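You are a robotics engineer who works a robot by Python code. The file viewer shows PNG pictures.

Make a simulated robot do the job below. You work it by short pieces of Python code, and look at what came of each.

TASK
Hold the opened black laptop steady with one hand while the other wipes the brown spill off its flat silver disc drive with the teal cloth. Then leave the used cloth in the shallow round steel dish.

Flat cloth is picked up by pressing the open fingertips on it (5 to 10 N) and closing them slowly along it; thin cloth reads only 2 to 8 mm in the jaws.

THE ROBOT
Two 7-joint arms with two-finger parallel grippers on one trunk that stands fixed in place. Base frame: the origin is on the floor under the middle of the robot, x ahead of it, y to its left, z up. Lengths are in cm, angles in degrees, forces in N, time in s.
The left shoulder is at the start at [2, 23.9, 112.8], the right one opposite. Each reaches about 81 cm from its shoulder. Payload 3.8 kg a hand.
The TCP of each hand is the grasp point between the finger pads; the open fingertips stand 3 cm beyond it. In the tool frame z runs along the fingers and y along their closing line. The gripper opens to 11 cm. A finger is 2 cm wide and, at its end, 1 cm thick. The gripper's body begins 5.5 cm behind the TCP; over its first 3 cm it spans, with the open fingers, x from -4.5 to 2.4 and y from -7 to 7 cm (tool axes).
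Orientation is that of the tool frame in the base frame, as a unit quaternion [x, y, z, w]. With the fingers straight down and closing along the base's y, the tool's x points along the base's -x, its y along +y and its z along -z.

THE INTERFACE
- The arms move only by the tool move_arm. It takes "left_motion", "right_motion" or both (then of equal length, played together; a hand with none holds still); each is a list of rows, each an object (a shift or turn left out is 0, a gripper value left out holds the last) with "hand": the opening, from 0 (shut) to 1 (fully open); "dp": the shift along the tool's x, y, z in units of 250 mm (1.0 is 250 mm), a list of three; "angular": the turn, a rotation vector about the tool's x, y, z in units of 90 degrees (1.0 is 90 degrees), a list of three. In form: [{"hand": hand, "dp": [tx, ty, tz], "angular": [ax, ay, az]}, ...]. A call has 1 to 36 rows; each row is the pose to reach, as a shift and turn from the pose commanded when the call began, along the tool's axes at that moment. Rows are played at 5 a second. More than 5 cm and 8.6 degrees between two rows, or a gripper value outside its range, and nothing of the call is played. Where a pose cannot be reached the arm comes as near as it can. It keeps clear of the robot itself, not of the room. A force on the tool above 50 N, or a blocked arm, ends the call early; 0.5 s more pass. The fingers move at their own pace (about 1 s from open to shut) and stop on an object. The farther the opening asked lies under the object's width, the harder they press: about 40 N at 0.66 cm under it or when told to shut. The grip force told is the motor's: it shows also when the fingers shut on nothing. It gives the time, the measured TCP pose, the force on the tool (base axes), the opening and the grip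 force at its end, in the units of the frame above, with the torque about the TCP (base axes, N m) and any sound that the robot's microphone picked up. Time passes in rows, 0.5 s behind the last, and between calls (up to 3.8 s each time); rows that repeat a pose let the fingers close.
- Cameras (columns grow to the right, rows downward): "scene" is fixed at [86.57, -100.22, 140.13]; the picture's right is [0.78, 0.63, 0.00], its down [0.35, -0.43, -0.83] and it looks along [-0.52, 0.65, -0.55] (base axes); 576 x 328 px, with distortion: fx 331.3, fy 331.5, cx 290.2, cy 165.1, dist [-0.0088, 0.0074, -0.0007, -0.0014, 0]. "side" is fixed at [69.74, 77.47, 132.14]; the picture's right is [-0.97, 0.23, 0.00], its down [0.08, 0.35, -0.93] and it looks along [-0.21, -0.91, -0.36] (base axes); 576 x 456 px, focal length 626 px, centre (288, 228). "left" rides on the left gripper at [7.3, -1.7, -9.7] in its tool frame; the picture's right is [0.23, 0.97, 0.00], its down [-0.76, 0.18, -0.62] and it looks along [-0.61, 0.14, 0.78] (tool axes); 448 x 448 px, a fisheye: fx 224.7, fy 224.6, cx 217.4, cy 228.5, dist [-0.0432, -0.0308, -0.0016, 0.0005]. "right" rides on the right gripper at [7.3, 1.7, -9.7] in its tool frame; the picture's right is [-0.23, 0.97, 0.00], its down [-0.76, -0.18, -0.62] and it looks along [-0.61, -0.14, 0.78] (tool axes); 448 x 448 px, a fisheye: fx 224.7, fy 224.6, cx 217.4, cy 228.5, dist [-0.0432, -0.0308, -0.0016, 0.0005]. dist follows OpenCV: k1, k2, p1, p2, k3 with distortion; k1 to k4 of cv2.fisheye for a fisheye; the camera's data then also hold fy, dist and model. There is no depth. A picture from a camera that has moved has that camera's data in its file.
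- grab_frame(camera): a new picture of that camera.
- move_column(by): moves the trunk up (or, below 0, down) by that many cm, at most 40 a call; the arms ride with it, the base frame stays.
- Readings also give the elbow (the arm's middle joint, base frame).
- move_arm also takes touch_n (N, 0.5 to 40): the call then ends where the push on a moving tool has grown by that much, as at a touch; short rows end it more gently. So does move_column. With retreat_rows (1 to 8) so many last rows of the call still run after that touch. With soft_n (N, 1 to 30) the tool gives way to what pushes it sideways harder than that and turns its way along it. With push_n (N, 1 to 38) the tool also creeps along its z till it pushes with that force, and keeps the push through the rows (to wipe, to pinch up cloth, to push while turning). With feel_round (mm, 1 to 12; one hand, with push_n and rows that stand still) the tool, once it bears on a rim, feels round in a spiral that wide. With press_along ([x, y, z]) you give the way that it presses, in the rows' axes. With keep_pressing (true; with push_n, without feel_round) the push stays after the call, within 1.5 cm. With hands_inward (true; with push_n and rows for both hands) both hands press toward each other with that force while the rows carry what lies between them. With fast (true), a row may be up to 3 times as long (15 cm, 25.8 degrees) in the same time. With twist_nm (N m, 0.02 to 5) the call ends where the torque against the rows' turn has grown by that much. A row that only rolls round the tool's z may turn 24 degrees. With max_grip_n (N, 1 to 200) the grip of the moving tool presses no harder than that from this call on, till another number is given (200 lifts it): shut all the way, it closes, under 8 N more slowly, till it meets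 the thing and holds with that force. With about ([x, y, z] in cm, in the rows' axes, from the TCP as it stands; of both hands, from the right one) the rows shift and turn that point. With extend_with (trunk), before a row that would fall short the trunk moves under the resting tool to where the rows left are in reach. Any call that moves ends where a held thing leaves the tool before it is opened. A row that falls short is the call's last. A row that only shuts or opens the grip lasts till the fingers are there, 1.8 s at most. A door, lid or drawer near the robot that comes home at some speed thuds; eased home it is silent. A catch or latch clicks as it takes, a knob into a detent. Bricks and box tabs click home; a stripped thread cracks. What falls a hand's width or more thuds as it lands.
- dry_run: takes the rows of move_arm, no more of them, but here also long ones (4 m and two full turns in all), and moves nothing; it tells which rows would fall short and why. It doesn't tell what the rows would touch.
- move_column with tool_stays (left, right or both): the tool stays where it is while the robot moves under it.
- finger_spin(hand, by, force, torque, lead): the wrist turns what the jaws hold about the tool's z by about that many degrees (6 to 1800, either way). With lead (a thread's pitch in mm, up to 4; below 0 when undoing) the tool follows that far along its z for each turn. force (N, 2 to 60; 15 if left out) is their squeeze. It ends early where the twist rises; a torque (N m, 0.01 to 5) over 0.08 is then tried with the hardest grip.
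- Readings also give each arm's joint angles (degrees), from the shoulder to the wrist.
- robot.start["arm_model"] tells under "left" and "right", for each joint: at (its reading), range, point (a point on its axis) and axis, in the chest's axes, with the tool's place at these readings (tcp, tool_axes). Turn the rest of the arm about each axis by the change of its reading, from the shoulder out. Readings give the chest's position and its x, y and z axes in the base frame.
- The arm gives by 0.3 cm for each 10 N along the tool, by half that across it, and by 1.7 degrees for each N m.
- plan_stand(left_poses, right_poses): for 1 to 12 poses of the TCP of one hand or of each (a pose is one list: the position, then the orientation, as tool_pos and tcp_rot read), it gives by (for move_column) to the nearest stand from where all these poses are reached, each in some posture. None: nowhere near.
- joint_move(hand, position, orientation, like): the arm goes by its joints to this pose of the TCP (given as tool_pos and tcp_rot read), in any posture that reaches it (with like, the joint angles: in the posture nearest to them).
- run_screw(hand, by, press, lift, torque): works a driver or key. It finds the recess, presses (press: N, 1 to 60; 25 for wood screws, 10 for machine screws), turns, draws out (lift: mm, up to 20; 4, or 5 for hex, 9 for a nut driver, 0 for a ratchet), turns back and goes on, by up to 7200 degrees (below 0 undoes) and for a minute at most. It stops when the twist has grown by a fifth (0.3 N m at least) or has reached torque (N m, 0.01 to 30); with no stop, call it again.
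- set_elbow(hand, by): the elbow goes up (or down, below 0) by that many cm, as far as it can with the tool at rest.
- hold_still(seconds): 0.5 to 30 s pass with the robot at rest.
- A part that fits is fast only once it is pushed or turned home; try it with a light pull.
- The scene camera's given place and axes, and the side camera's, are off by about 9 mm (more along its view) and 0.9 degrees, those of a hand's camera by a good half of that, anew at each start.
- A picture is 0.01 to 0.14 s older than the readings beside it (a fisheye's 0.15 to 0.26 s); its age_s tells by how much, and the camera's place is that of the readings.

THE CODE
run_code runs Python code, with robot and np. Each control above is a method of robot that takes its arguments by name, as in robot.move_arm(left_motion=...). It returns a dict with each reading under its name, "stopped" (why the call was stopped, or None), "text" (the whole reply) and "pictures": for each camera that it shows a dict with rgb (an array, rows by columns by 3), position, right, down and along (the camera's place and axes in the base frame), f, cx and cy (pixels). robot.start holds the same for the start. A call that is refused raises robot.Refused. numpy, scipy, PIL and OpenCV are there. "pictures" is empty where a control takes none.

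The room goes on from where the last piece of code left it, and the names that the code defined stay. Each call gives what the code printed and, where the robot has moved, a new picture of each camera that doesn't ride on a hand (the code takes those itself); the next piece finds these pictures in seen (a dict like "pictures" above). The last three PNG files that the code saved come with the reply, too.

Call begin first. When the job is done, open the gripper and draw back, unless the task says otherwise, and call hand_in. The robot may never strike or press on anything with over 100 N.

Request:
begin()

```text
The code runs in /workdir/runs/start0.
t: 0.0
left_tool_pos: [41.74, -6.1, 118.02]
left_tcp_rot: [-0.001, 1.0, 0.0, 0.001]
left_force: [0.5, -0.8, -0.3]
left_ft_torque: [0.0, 0.0, -0.04]
left_finger_gap: 11.01
left_gripper_force: 0.1
left_joint angles: [108.5, -3.8, -68.8, 65.5, 99.8, -115.2, 75.0]
left_elbow: [31.83, 19.06, 124.13]
right_tool_pos: [32.36, -36.4, 99.6]
right_tcp_rot: [0.0, 1.0, 0.0, 0.0]
right_force: [0.3, -0.7, 1.0]
right_ft_torque: [0.01, -0.03, -0.01]
right_finger_gap: 11.01
right_gripper_force: 0.1
right_joint angles: [44.7, 73.2, -26.8, 126.5, 91.6, -112.4, 46.7]
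right_elbow: [11.26, -54.35, 107.02]
trunk travel left (down, up): [-22.5, 34.5]
chest position: [-0.1, -0.01, 112.84]
chest axes: [[1.0, 0.0, 0.0], [0.0, 1.0, 0.0], [0.0, 0.0, 1.0]]
at 0 s; pictures: scene, side
```

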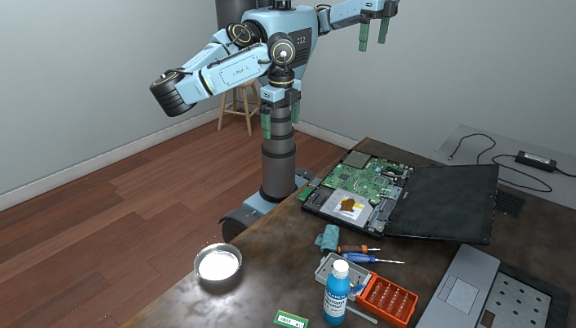

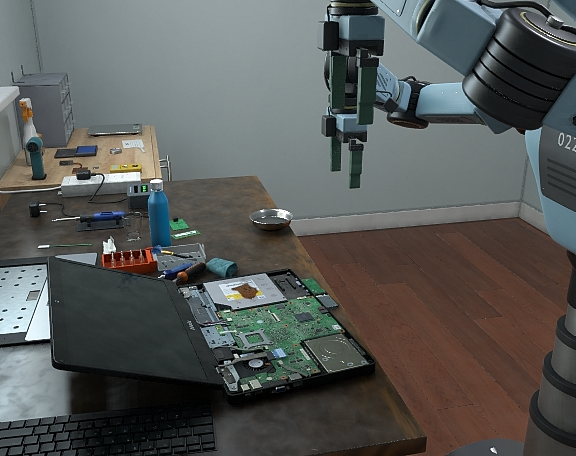

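```python
from PIL import Image
import cv2
print(robot.start.keys())
P=robot.start['pictures']
for k,v in P.items():
    print(k,{a:b for a,b in v.items() if a!='rgb'})
def up(pic,box,s,name):
    im=Image.fromarray(pic['rgb']).crop(box)
    im=im.resize((im.width*s,im.height*s),Image.LANCZOS); im.save(name)
up(P['scene'],(180,130,520,328),4,'a.png')
up(P['side'],(130,190,400,420),4,'b.png')
l=robot.grab_frame(camera='left'); r=robot.grab_frame(camera='right')
L=l['pictures']['left'];R=r['pictures']['right']
print({a:b for a,b in L.items() if a!='rgb'})
Image.fromarray(np.hstack([L['rgb'],R['rgb']])).resize((1792,896),Image.LANCZOS).save('c.png')
print(robot.start['arm_model'])
```

```text
dict_keys(['stopped', 'text', 't', 'left_tool_pos', 'left_tcp_rot', 'left_force', 'left_ft_torque', 'left_finger_gap', 'left_gripper_force', 'left_joint angles', 'left_elbow', 'right_tool_pos', 'right_tcp_rot', 'right_force', 'right_ft_torque', 'right_finger_gap', 'right_gripper_force', 'right_joint angles', 'right_elbow', 'trunk travel left (down, up)', 'chest position', 'chest axes', 'pictures', 'arm_model'])
scene {'position': array([  86.57, -100.22,  140.13]), 'right': array([0.7799, 0.6258, 0.    ]), 'down': array([ 0.3452, -0.4302, -0.8341]), 'along': array([-0.522 ,  0.6506, -0.5516]), 'f': 331.3, 'cx': 290.2, 'cy': 165.1, 'fy': 331.5, 'dist': array([-0.0088,  0.0074, -0.0007, -0.0014,  0.    ]), 'model': 'radial', 'age_s': 0.024}
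right {'position': array([ 25.06, -34.62, 109.33]), 'right': array([ 0.2294,  0.9733, -0.0011]), 'down': array([ 0.7618, -0.1788,  0.6227]), 'along': array([ 0.6059, -0.1437, -0.7825]), 'f': 224.7, 'cx': 217.4, 'cy': 228.5, 'fy': 224.6, 'dist': array([-0.0432, -0.0308, -0.0016,  0.0005]), 'model': 'fisheye', 'age_s': 0.157}
left {'position': array([ 34.59,  -7.85, 127.88]), 'right': array([-2.271e-01,  9.739e-01,  5.000e-04]), 'down': array([0.7611, 0.1771, 0.624 ]), 'along': array([ 0.6076,  0.1421, -0.7814]), 'f': 224.7, 'cx': 217.4, 'cy': 228.5, 'fy': 224.6, 'dist': array([-0.0432, -0.0308, -0.0016,  0.0005]), 'model': 'fisheye', 'age_s': 0.226}
side {'position': array([ 69.74,  77.47, 132.14]), 'right': array([-0.9732,  0.2301,  0.    ]), 'down': array([ 0.082 ,  0.347 , -0.9343]), 'along': array([-0.2149, -0.9092, -0.3565]), 'f': 626.4, 'cx': 288.0, 'cy': 228.0, 'age_s': 0.037}
{'position': array([ 34.59,  -7.85, 127.88]), 'right': array([-2.271e-01,  9.739e-01,  5.000e-04]), 'down': array([0.7611, 0.1771, 0.624 ]), 'along': array([ 0.6076,  0.1421, -0.7814]), 'f': 224.7, 'cx': 217.4, 'cy': 228.5, 'fy': 224.6, 'dist': array([-0.0432, -0.0308, -0.0016,  0.0005]), 'model': 'fisheye', 'age_s': 0.226}
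{'left': {'at': [108.49, -3.83, -68.81, 65.46, 99.78, -115.17, 75.03], 'range': [[-66.0, 170.0], [-23.0, 147.0], [-147.0, 147.0], [2.0, 144.0], [-164.0, 164.0], [-115.0, 115.0], [-172.0, 172.0]], 'point': [[2.0, 16.98, 0.0], [2.0, 23.88, 0.0], [11.15, 23.24, 3.06], [31.99, 18.98, 11.16], [36.99, 11.62, 15.66], [41.75, -6.07, 24.27], [41.75, -6.07, 18.77]], 'axis': [[0.0, -1.0, 0.0], [-0.3171, 0.0, 0.9484], [-0.9463, 0.0667, -0.3164], [0.2728, -0.3606, -0.8919], [-0.2351, 0.874, -0.4253], [-0.9657, -0.2598, 0.0], [0.0, 0.0, 1.0]], 'slides': [False, False, False, False, False, False, False], 'tcp': [41.75, -6.07, 5.27], 'tool_axes': [[-1.0, -0.0014, 0.0], [-0.0014, 1.0, 0.0], [0.0, 0.0, -1.0]]}, 'right': {'at': [44.71, 73.21, -26.76, 126.47, 91.62, -112.4, 46.74], 'range': [[-66.0, 170.0], [-23.0, 147.0], [-147.0, 147.0], [2.0, 144.0], [-164.0, 164.0], [-115.0, 115.0], [-172.0, 172.0]], 'point': [[2.0, -16.98, 0.0], [2.0, -23.88, 0.0], [3.97, -33.14, -1.99], [11.32, -54.36, -5.67], [19.49, -50.0, -1.96], [32.31, -36.36, 5.74], [32.31, -36.36, 0.24]], 'axis': [[0.0, -1.0, 0.0], [-0.7107, 0.0, -0.7035], [0.2032, -0.9574, -0.2052], [-0.2813, -0.2579, 0.9243], [0.6334, 0.6737, 0.3807], [0.7285, -0.685, 0.0001], [-0.0001, -0.0003, -1.0]], 'slides': [False, False, False, False, False, False, False], 'tcp': [32.3, -36.37, -13.26], 'tool_axes': [[-1.0, -0.0004, 0.0001], [-0.0004, 1.0, -0.0003], [-0.0001, -0.0003, -1.0]]}}
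at 0 s; pictures: a.png, b.png, c.png
```

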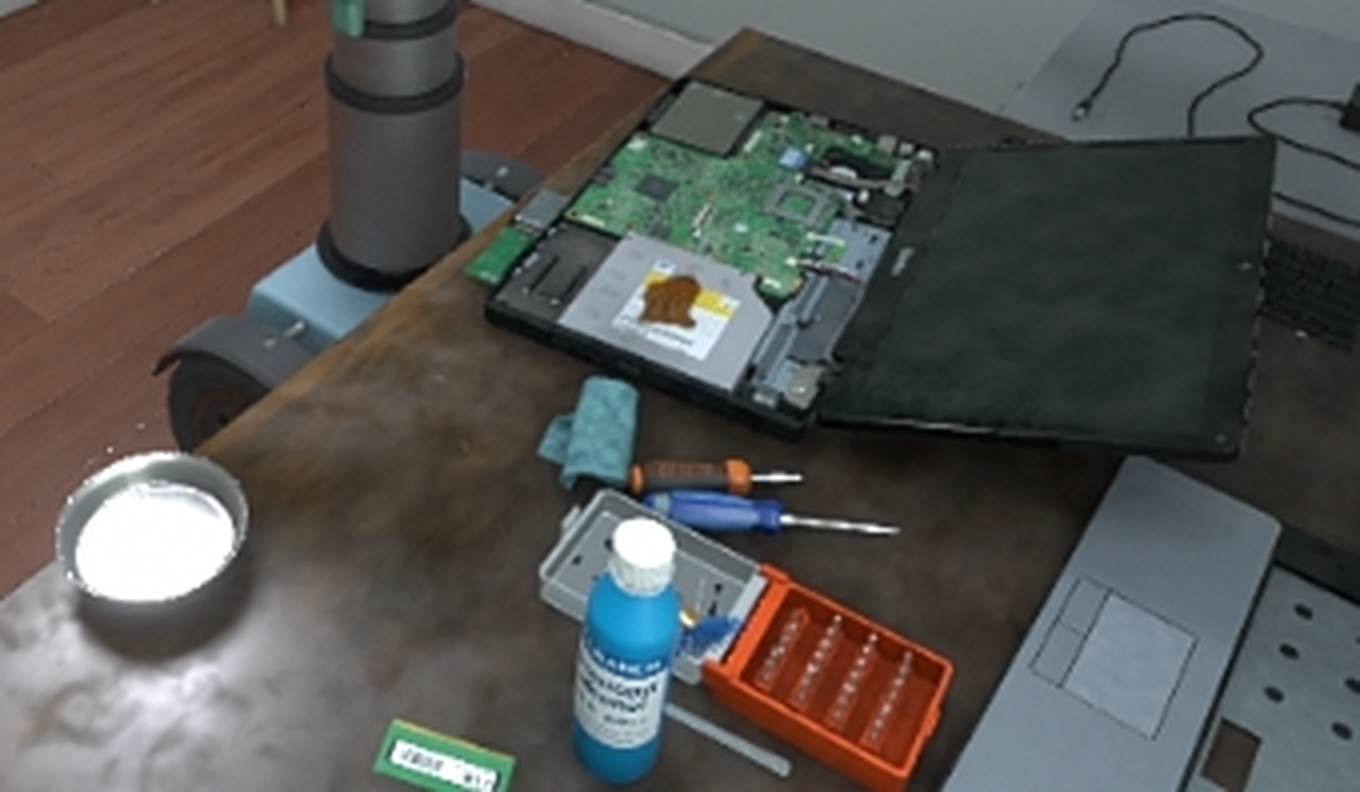

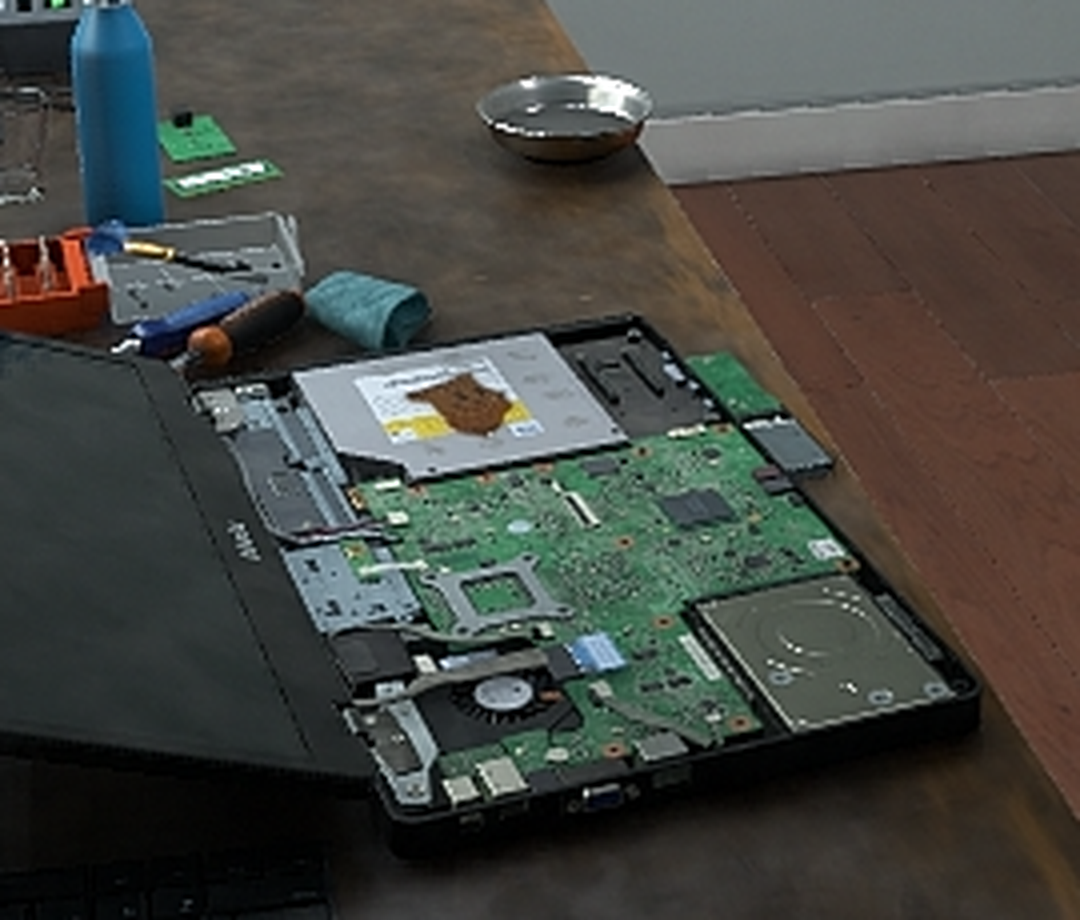

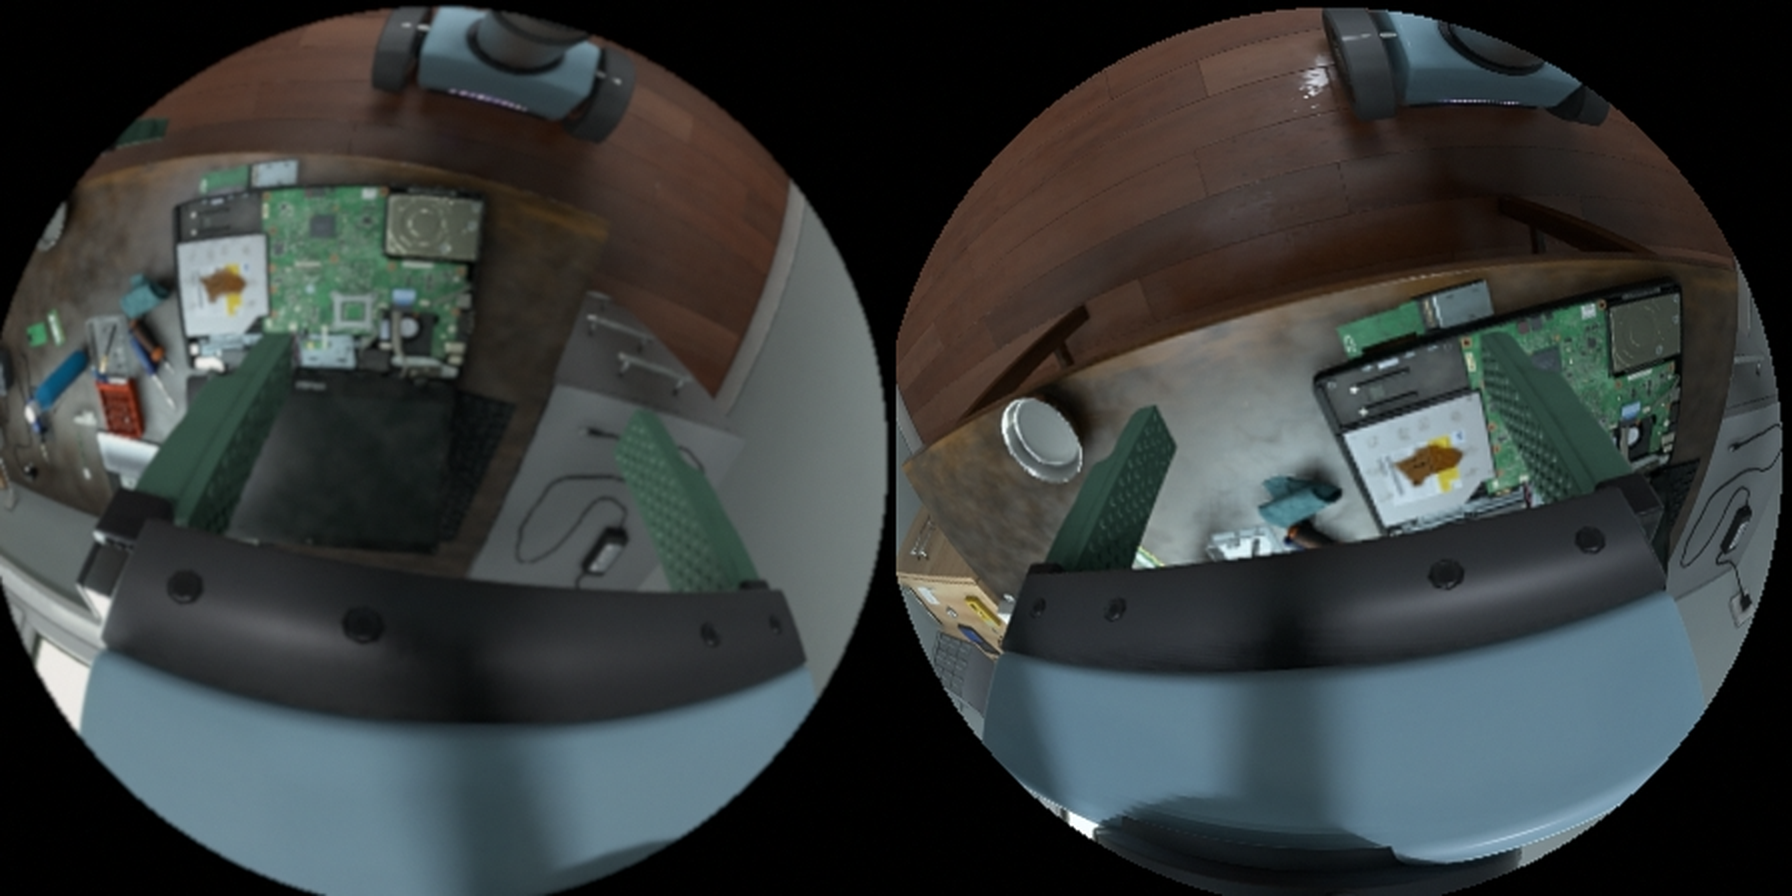

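```python
from scipy.spatial.transform import Rotation as Rot
def Kof(p): return np.array([[p['f'],0,p['cx']],[0,p.get('fy',p['f']),p['cy']],[0,0,1.]])
def Rof(p):
    M=np.array([p['right'],p['down'],p['along']],float); u,s,vt=np.linalg.svd(M); return u@vt
def ray(p,uv):
    pt=np.array(uv,float).reshape(1,1,2)
    if p.get('model')=='fisheye': n=cv2.fisheye.undistortPoints(pt,Kof(p),np.array(p['dist'],float))
    elif 'dist' in p: n=cv2.undistortPoints(pt,Kof(p),np.array(p['dist'],float))
    else: n=cv2.undistortPoints(pt,Kof(p),None)
    d=Rof(p).T@np.array([n[0,0,0],n[0,0,1],1.]); return np.array(p['position'],float),d/np.linalg.norm(d)
def proj(p,X):
    X=np.array(X,float).reshape(-1,3); c=(X-p['position'])@Rof(p).T
    if p.get('model')=='fisheye':
        r=np.hypot(c[:,0],c[:,1])+1e-9; th=np.arctan2(r,c[:,2]); k=p['dist']
        td=th*(1+k[0]*th**2+k[1]*th**4+k[2]*th**6+k[3]*th**8)
        return np.stack([p['f']*td*c[:,0]/r+p['cx'],p['fy']*td*c[:,1]/r+p['cy']],1)
    o,_=cv2.projectPoints(c,np.zeros(3),np.zeros(3),Kof(p),np.array(p['dist'],float) if 'dist' in p else None)
    return o.reshape(-1,2)
def tri(obs):
    A=np.zeros((3,3));b=np.zeros(3);rs=[]
    for p,uv in obs:
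        o,d=ray(p,uv);M=np.eye(3)-np.outer(d,d);A+=M;b+=M@o;rs.append((o,M))
    X=np.linalg.solve(A,b); return X.round(2),[round(float(np.linalg.norm(M@(X-o))),2) for o,M in rs]
def onz(p,uv,z):
    o,d=ray(p,uv); return (o+d*(z-o[2])/d[2]).round(2)
S0,D0,L0,R0=P['scene'],P['side'],L,R
s=lambda x,y:(S0,(180+x/4-.5,130+y/4-.5)); d=lambda x,y:(D0,(130+x/4-.5,190+y/4-.5))
l=lambda x,y:(L0,(x/2-.5,y/2-.5)); r=lambda x,y:(R0,((x-896)/2-.5,y/2-.5))
pts={'spill':[s(672,302),d(465,403),l(222,283),r(1430,465)],
'dr_nr':[s(560,323),d(542,332),l(182,243),r(1343,435)],
'dr_nl':[s(628,232),d(628,442),l(266,235),r(1478,392)],
'dr_fr':[s(733,392),d(292,373),l(187,339),r(1383,528)],
'cloth':[s(600,430),d(368,308),l(142,296),r(1298,500)],
'dish':[s(152,527),d(565,105),r(1042,440)],
'hdd':[s(706,118),d(815,650),l(432,226),r(1645,335)],
'chip':[s(655,187),d(697,508),l(322,225)],
'lap_nr':[s(487,305),d(637,316),l(175,207),r(1315,378)],
'lap_nl':[s(692,78),d(978,682),l(487,197),r(1680,283)],
'tabcorner':[s(748,28),l(607,230)],
'scr_tl':[s(1275,138),l(437,552)],
'bottle':[s(644,540),(D0,(156,182))],
'orange':[s(738,476),d(208,347),l(157,354)],
}
for k,v in pts.items(): print(k,tri(v))
```

```text
spill (array([ 52.86, -31.46,  76.95]), [0.25, 0.44, 0.37, 0.29])
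dr_nr (array([ 47.64, -38.5 ,  76.87]), [0.28, 0.54, 0.66, 0.53])
dr_nl (array([ 45.93, -26.15,  76.72]), [0.08, 0.42, 0.54, 0.44])
dr_fr (array([ 60.94, -37.02,  76.9 ]), [0.15, 0.64, 0.8, 0.45])
cloth (array([ 55.55, -45.23,  76.28]), [0.15, 0.23, 0.25, 0.28])
dish (array([ 39.9 , -69.5 ,  77.95]), [0.29, 0.49, 0.4])
hdd (array([42.37, -7.16, 76.35]), [0.17, 0.32, 0.7, 0.87])
chip (array([ 44.14, -19.13,  76.62]), [0.26, 0.31, 0.26])
lap_nr (array([ 42.17, -39.93,  76.57]), [0.26, 0.49, 0.44, 0.28])
lap_nl (array([37.29, -2.08, 76.64]), [0.52, 0.77, 0.67, 0.77])
tabcorner (array([36.08, 13.83, 74.64]), [0.47, 0.47])
scr_tl (array([83.72,  3.7 , 85.99]), [0.38, 0.38])
bottle (array([ 67.84, -62.43,  91.05]), [0.38, 0.38])
orange (array([ 64.56, -42.74,  76.22]), [0.23, 0.45, 0.42])
at 0 s; pictures: none, as the robot has not moved
```

```python
st={'r':robot.start}
def upd(res):
    if 'left_tool_pos' in res or 'right_tool_pos' in res: st['r']={**st['r'],**res}
    return res
def pose(h):
    r=st['r']; return np.array(r[h+'_tool_pos'],float),Rot.from_quat(r[h+'_tcp_rot'])
DOWN=Rot.from_quat([0,1,0,0])
def ori(yaw=0,pitch=0,roll=0):
    # yaw about base z; pitch>0: fingers lean to point ahead (+x); roll>0: fingers lean to +y
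    return Rot.from_euler('z',yaw,degrees=True)*Rot.from_euler('y',-pitch,degrees=True)*Rot.from_euler('x',roll,degrees=True)*DOWN
def rows_to(h,wps,step=2.5,astep=6,hand=None,n=None):
    p0,R0_=pose(h); rows=[]; pc,Rc=p0,R0_
    for w in wps:
        p,Rw=w[0],w[1]
        p=pc if p is None else np.array(p,float); Rw=Rc if Rw is None else Rw
        dv=(Rc.inv()*Rw).as_rotvec()
        k=n or max(1,int(np.ceil(np.linalg.norm(p-pc)/step)),int(np.ceil(np.degrees(np.linalg.norm(dv))/astep)))
        for i in range(1,k+1):
            pi=pc+(p-pc)*i/k; Ri=Rc*Rot.from_rotvec(dv*i/k)
            row={'dp':(R0_.inv().apply(pi-p0)/25).tolist(),'angular':((R0_.inv()*Ri).as_rotvec()/(np.pi/2)).tolist()}
            if hand is not None: row['hand']=hand
            rows.append(row)
        pc,Rc=p,Rw
    return rows
def show(res,hs=('left','right')):
    print('t',res.get('t'),'stopped:',res.get('stopped'))
    for h in hs:
        if h+'_tool_pos' in res: print(' ',h,res[h+'_tool_pos'],res[h+'_tcp_rot'],'F',res[h+'_force'],'T',res[h+'_ft_torque'],'gap',res[h+'_finger_gap'],res[h+'_gripper_force'],'elbow',res[h+'_elbow'],'J',res[h+'_joint angles'])
    ex=[x for x in res['text'].split('\n') if not x.startswith(('left_','right_','t:','chest','trunk'))]
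    if ex: print('  ',ex)
def go(h,p,Rw=None,step=2.5,astep=6,hand=None,quiet=False,**kw):
    rows=rows_to(h,[(p,Rw)],step,astep,hand)
    res=upd(robot.move_arm(**{h+'_motion':rows},**kw))
    if not quiet: show(res,(h,))
    return res
def grab(c):
    return robot.grab_frame(camera=c)['pictures'][c]
def save(pic,name,s=2,box=None):
    im=Image.fromarray(pic['rgb'])
    if box: im=im.crop(box)
    im.resize((int(im.width*s),int(im.height*s)),Image.LANCZOS).save(name)
def ortho(p,x0,x1,y0,y1,z,ppc=30,name=None,grid=True):
    # picture up = +x, left = +y
    H=int((x1-x0)*ppc);W=int((y1-y0)*ppc)
    xs=x1-(np.arange(H)+.5)/ppc; ys=y1-(np.arange(W)+.5)/ppc
    X,Y=np.meshgrid(xs,ys,indexing='ij')
    uv=proj(p,np.stack([X.ravel(),Y.ravel(),np.full(X.size,z)],1)).reshape(H,W,2).astype(np.float32)
    im=cv2.remap(p['rgb'],uv[...,0],uv[...,1],cv2.INTER_CUBIC)
    if grid:
        im=im.copy()
        for x in range(int(np.ceil(x0)),int(x1)+1):
            if x%2==0:
                v=int((x1-x)*ppc); cv2.putText(im,str(x),(2,v+4),0,.45,(255,255,0),1)
                for y in range(int(np.ceil(y0)),int(y1)+1):
                    if y%2==0: cv2.circle(im,(int((y1-y)*ppc),v),1,(255,0,0),-1)
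        for y in range(int(np.ceil(y0)),int(y1)+1):
            if y%2==0: cv2.putText(im,str(y),(int((y1-y)*ppc)-12,12),0,.45,(255,255,0),1)
    if name: Image.fromarray(im).save(name)
    return im
print(robot.dry_run(right_motion=rows_to('right',[([58,-44,93],ori(0,-15))]))['text'])
```

```text
right hand would fall short: row 12 (row 12: the arm is stretched; short by 1.6 cm and 1.0 degrees; no clear posture reaches the last pose from here; it does with the tool turned by [0.0, -30.0, 0.0] degrees about the base axes; with extend_with the robot looks for a place from which the rows are in reach)
at 0 s; pictures: scene, side
```

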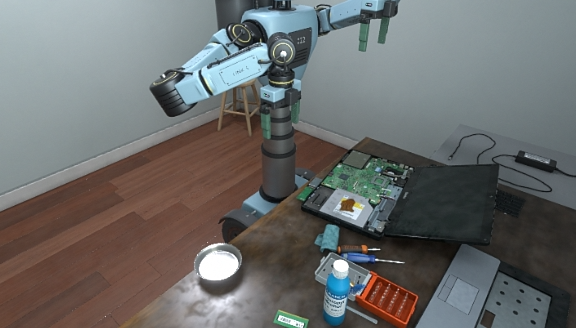

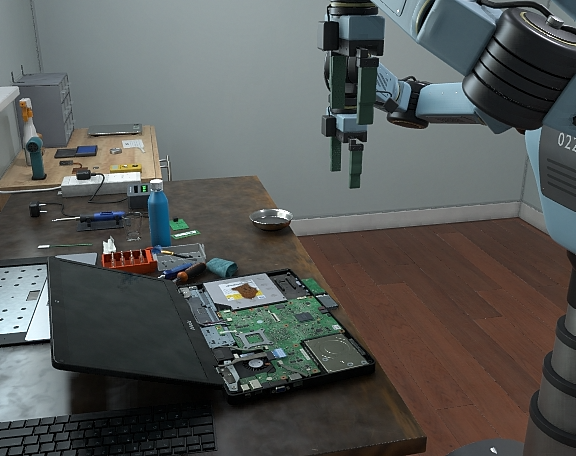

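```python
def PP(p,Rw): return list(map(float,p))+Rw.as_quat().tolist()
rp=[PP([55.5,-45,77.5],ori()),PP([55.5,-45,88],ori()),PP([58,-31,81],ori()),PP([48,-31,81],ori()),PP([40,-69.5,80],ori()),PP([40,-69.5,90],ori())]
lp=[PP([42,-7,79],ori()),PP([42,-7,90],ori())]
print(robot.plan_stand(left_poses=lp,right_poses=rp)['text'])
print(robot.plan_stand(right_poses=rp)['text'])
for p in ([55,-45,90],[55.5,-45,78]):
    print(robot.dry_run(right_motion=rows_to('right',[(p,ori(0,0))]))['text'])
```

```text
by: None
by: None
every row is in reach
every row is in reach
at 0 s; pictures: scene, side
```

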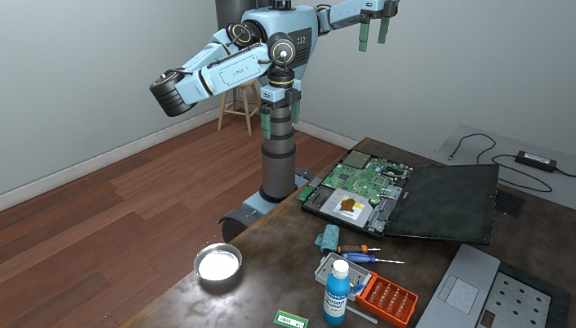

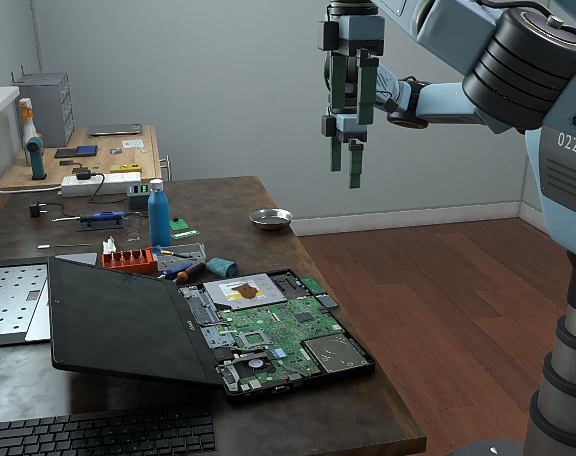

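```python
for q in rp: print(q[:3],robot.plan_stand(right_poses=[q])['text'], robot.dry_run(right_motion=rows_to('right',[(q[:3],ori(0,0))]))['text'])
for q in lp: print(q[:3],robot.plan_stand(left_poses=[q])['text'], robot.dry_run(left_motion=rows_to('left',[(q[:3],ori(0,0))]))['text'])
go('right',[52,-45,88],ori())
robot.hold_still(seconds=0.5)
R1=grab('right'); save(R1,'a.png',2)
ortho(R1,44,68,-58,-24,76.5,30,'b.png')
```

```text
[55.5, -45.0, 77.5] by: -10.0 every row is in reach
[55.5, -45.0, 88.0] by: 0.0 every row is in reach
[58.0, -31.0, 81.0] by: -10.0 every row is in reach
[48.0, -31.0, 81.0] by: 0.0 every row is in reach
[40.0, -69.5, 80.0] by: None every row is in reach
[40.0, -69.5, 90.0] by: None every row is in reach
[42.0, -7.0, 79.0] by: -10.0 every row is in reach
[42.0, -7.0, 90.0] by: 0.0 every row is in reach
t 2.5 stopped: None
  right [52.07, -45.02, 88.23] [-0.001, 1.0, 0.0, -0.001] F [-0.6, 0.0, -0.1] T [-0.01, -0.01, -0.03] gap 11.01 0.1 elbow [22.51, -46.94, 103.32] J [60.1, 49.6, -46.6, 68.3, 64.9, -100.3, 9.0]
   ["right joints allow a turn about the tool's z of: [170.0, -180.0]"]
at 3 s; pictures: scene, side, a.png, b.png
```

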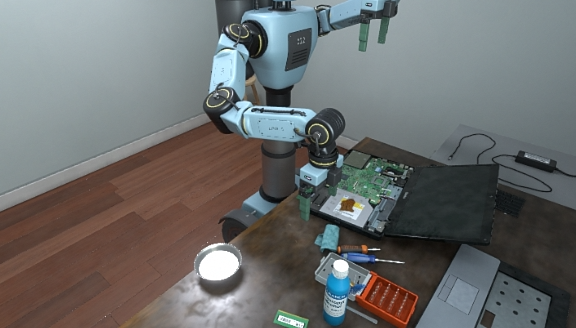

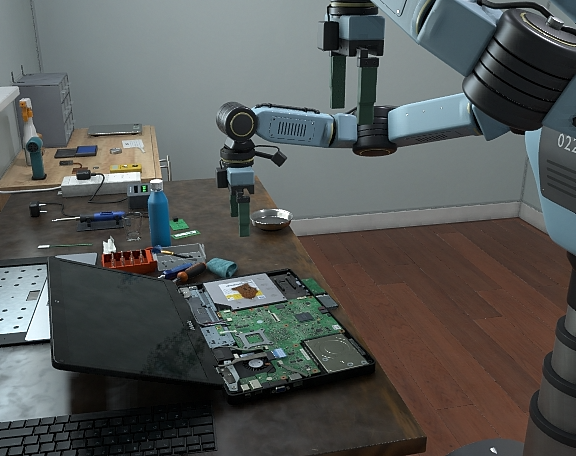

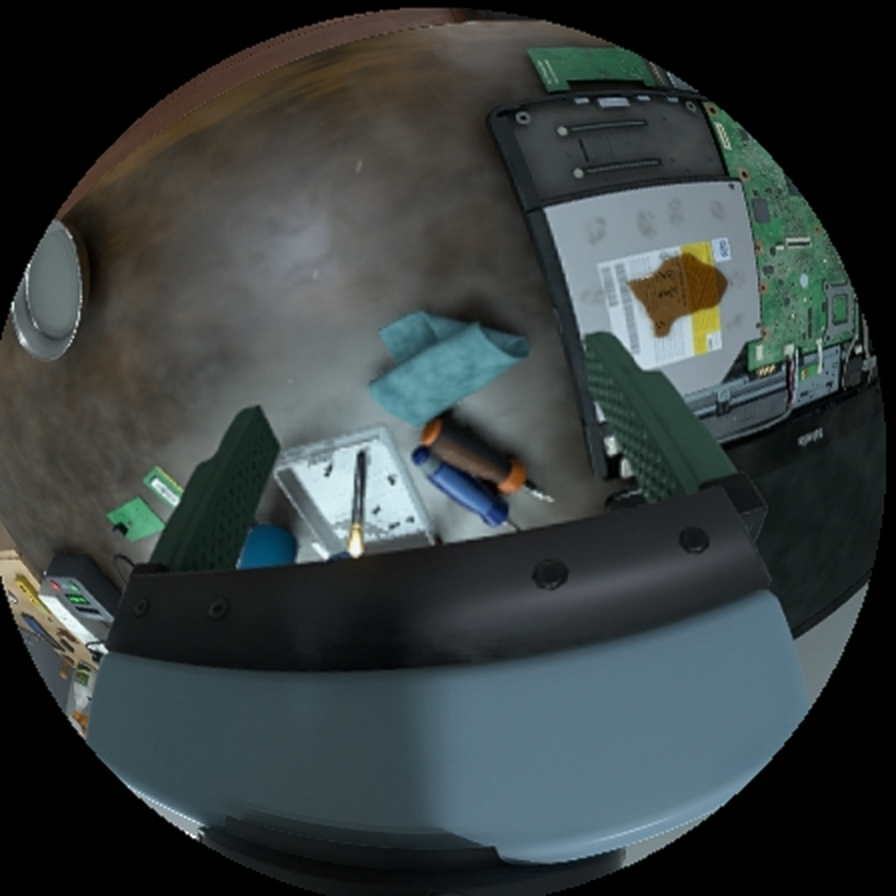

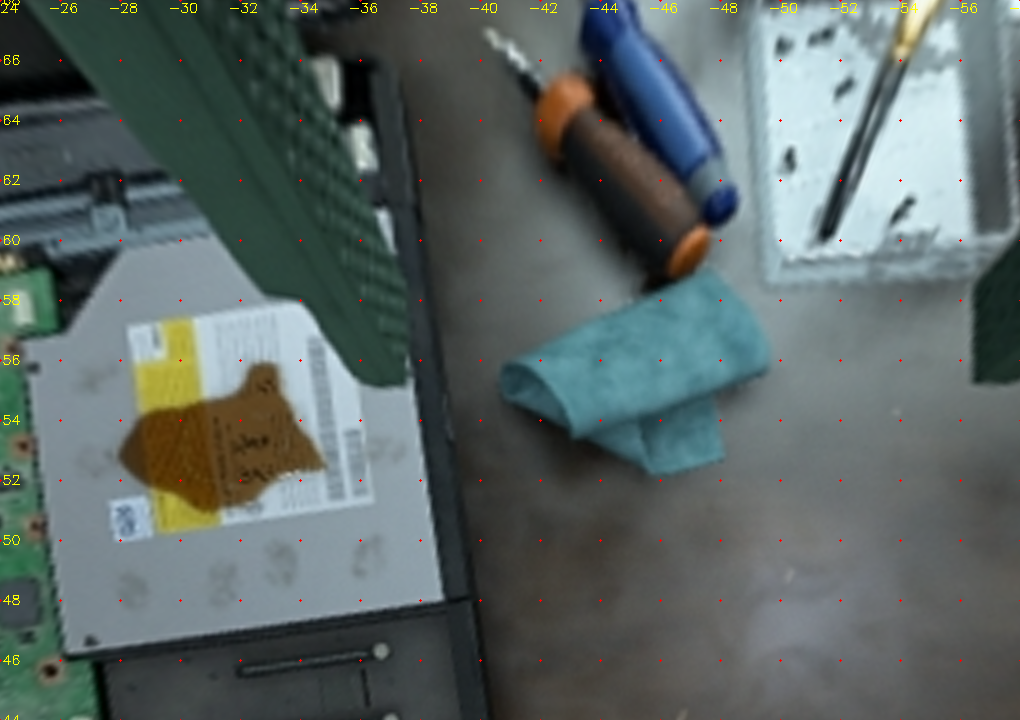

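```python
res=upd(robot.move_column(by=-8,tool_stays='right')); show(res); print(res['chest position'])
go('right',[50,-45,84],ori(0,0))
robot.hold_still(seconds=0.5)
R2=grab('right')
go('right',[54,-43,85],ori(-70,0))
robot.hold_still(seconds=0.5)
R3=grab('right')
go('right',[54,-47,85],ori(-0,0))
robot.hold_still(seconds=0.5)
R4=grab('right')
save(R2,'a.png',4,(100,80,350,300));save(R3,'b.png',4,(100,80,350,300));save(R4,'c.png',4,(100,80,350,300))
```

```text
t 4.8 stopped: None
  left [41.72, -6.09, 110.09] [-0.001, 1.0, 0.0, 0.001] F [0.1, 0.3, 0.3] T [-0.05, -0.02, -0.05] gap 11.01 0.1 elbow [32.11, 18.97, 115.96] J [108.5, -3.8, -69.0, 65.6, 99.8, -115.0, 75.1]
  right [52.05, -45.02, 88.31] [0.0, 1.0, 0.0, 0.0] F [-0.1, -0.3, 0.3] T [0.06, -0.01, 0.0] gap 11.01 0.1 elbow [23.28, -47.4, 99.04] J [68.6, 50.2, -46.5, 69.2, 66.7, -109.0, 9.8]
[-0.05, 0.05, 104.84]
t 5.7 stopped: None
  right [49.9, -45.21, 83.62] [0.0, 1.0, -0.001, 0.0] F [-0.6, -0.1, 0.9] T [-0.03, 0.01, 0.0] gap 11.01 0.0 elbow [20.97, -48.66, 96.72] J [60.3, 54.0, -45.3, 76.0, 68.1, -104.2, 12.5]
   ["right joints allow a turn about the tool's z of: [160.0, -180.0]"]
t 8.9 stopped: None
  right [54.2, -42.89, 85.27] [0.575, 0.818, 0.0, 0.0] F [0.1, -0.8, 0.4] T [0.0, 0.02, 0.0] gap 11.01 0.0 elbow [25.14, -44.38, 95.98] J [64.2, 42.6, -39.2, 64.5, 57.5, -109.0, 78.0]
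   ["right joints allow a turn about the tool's z of: [100.0, -250.0]"]
t 12.4 stopped: None
  right [54.07, -46.91, 85.05] [-0.002, 1.0, 0.002, -0.001] F [-1.0, -0.6, -0.2] T [-0.01, 0.0, -0.05] gap 11.01 0.1 elbow [24.77, -45.84, 98.28] J [68.8, 46.8, -47.6, 58.5, 63.4, -104.0, 2.8]
   ["right joints allow a turn about the tool's z of: [180.0, -170.0]"]
at 13 s; pictures: scene, side, a.png, b.png, c.png
```

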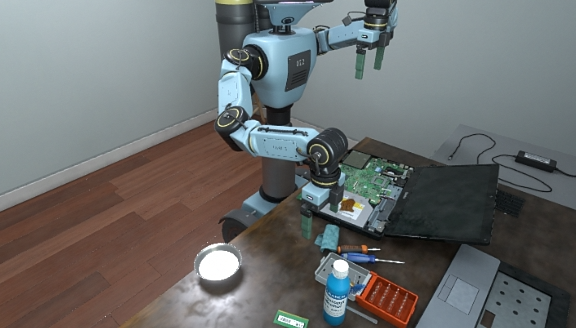

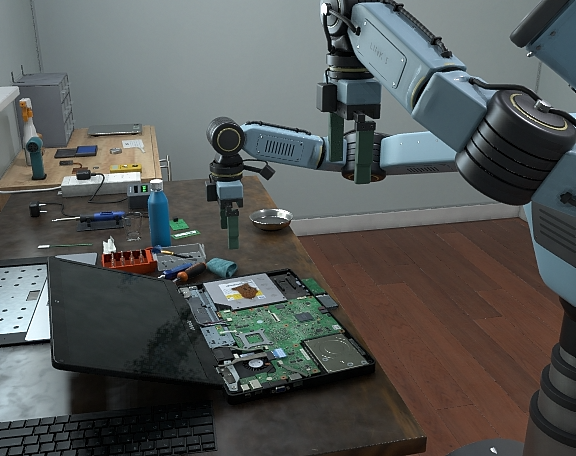

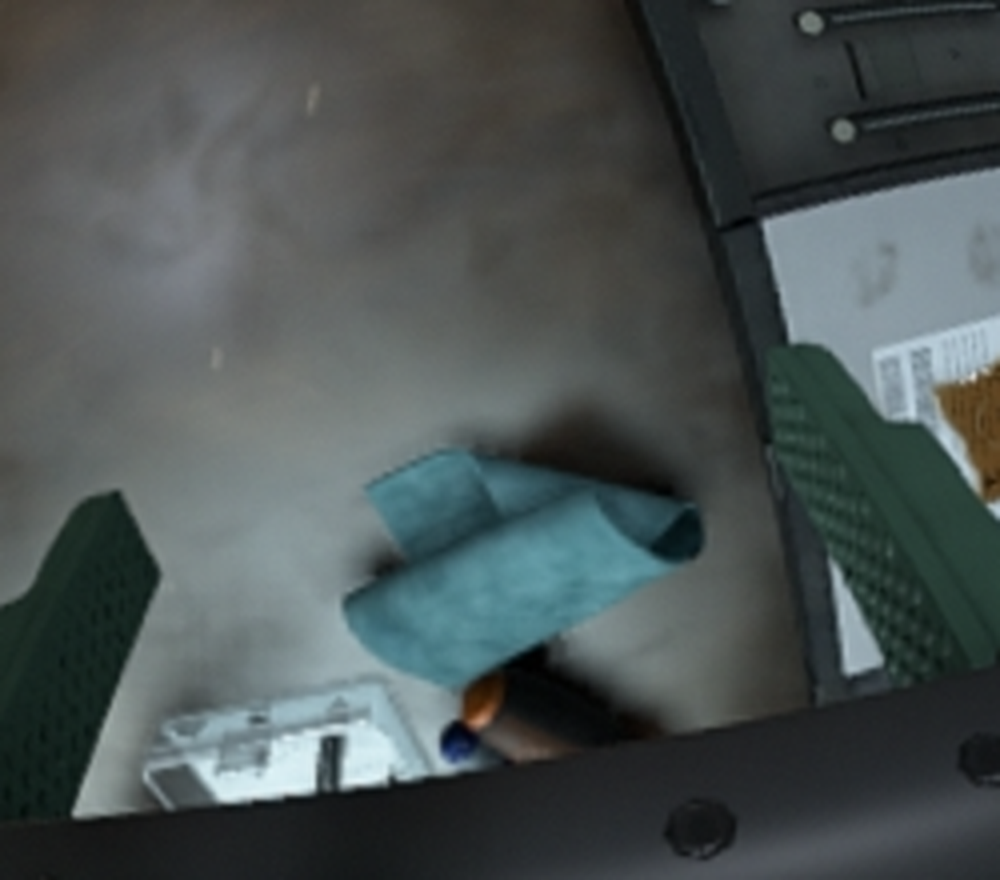

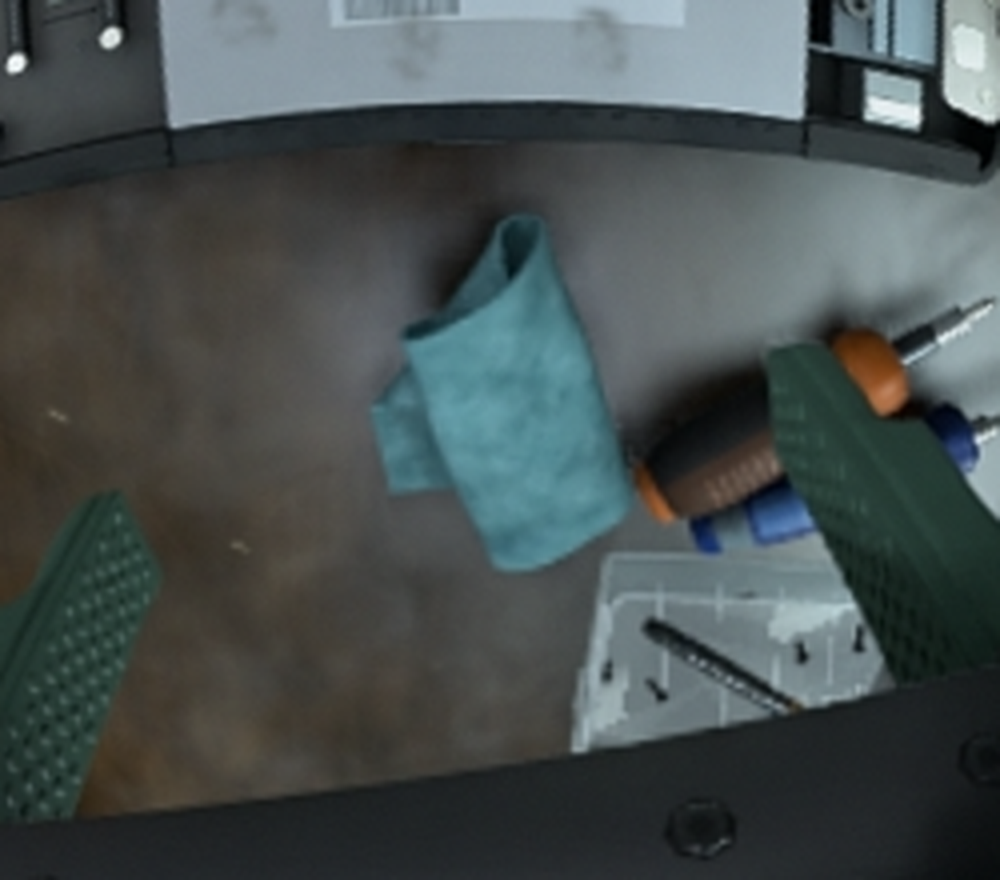

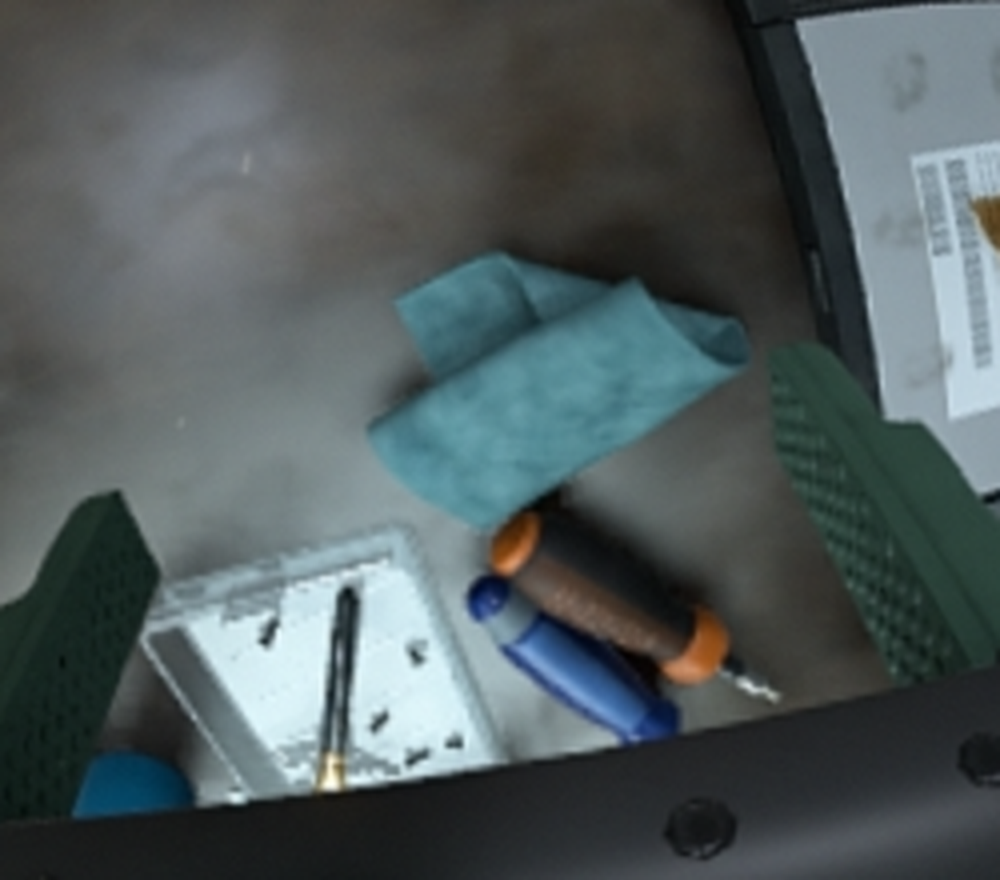

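```python
f=lambda p,x,y:(p,(100+x/4-.5,80+y/4-.5))
pts={'A':[(366,488),(390,493),(396,302)],'B':[(462,449),(372,408),(500,252)],'C':[(595,490),(404,333),(638,279)],
'D':[(700,520),(520,215),(745,335)],'E':[(344,603),(497,568),(368,432)],'F':[(450,686),(630,510),(485,528)],
's1':[(313,98),(57,415),(246,161)],'s2':[(216,357),(240,546),(181,423)],'scr':[(482,702),(652,497),(515,543)],'drnr':[(762,220),(169,128),(797,20)]}
for k,v in pts.items(): print(k,tri([f(p,*u) for p,u in zip((R2,R3,R4),v)]))
a=ortho(R3,48,64,-53,-37,76,45);b=ortho(R4,48,64,-53,-37,76,45)
Image.fromarray(np.hstack([a,b])).save('a.png')
up(seen['side'],(170,240,260,300),12,'b.png')
up(seen['scene'],(295,205,375,275),12,'c.png')
```

```text
A (array([ 53.04, -48.16,  75.2 ]), [0.15, 0.44, 0.29])
B (array([ 52.41, -45.63,  75.35]), [0.2, 0.43, 0.23])
C (array([ 53.09, -42.87,  77.02]), [0.21, 0.42, 0.24])
D (array([ 55.37, -40.36,  75.57]), [0.27, 0.52, 0.26])
E (array([ 55.94, -49.64,  75.78]), [0.05, 0.24, 0.19])
F (array([ 59.21, -47.55,  75.81]), [0.22, 0.42, 0.21])
s1 (array([ 45.76, -46.64,  78.96]), [2.15, 2.39, 3.98])
s2 (array([ 49.87, -49.5 ,  79.37]), [2.21, 2.2, 3.79])
scr (array([ 59.56, -46.8 ,  76.25]), [0.19, 0.41, 0.22])
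drnr (array([ 47.79, -38.51,  76.71]), [0.22, 0.46, 0.25])
at 13 s; pictures: a.png, b.png, c.png
```

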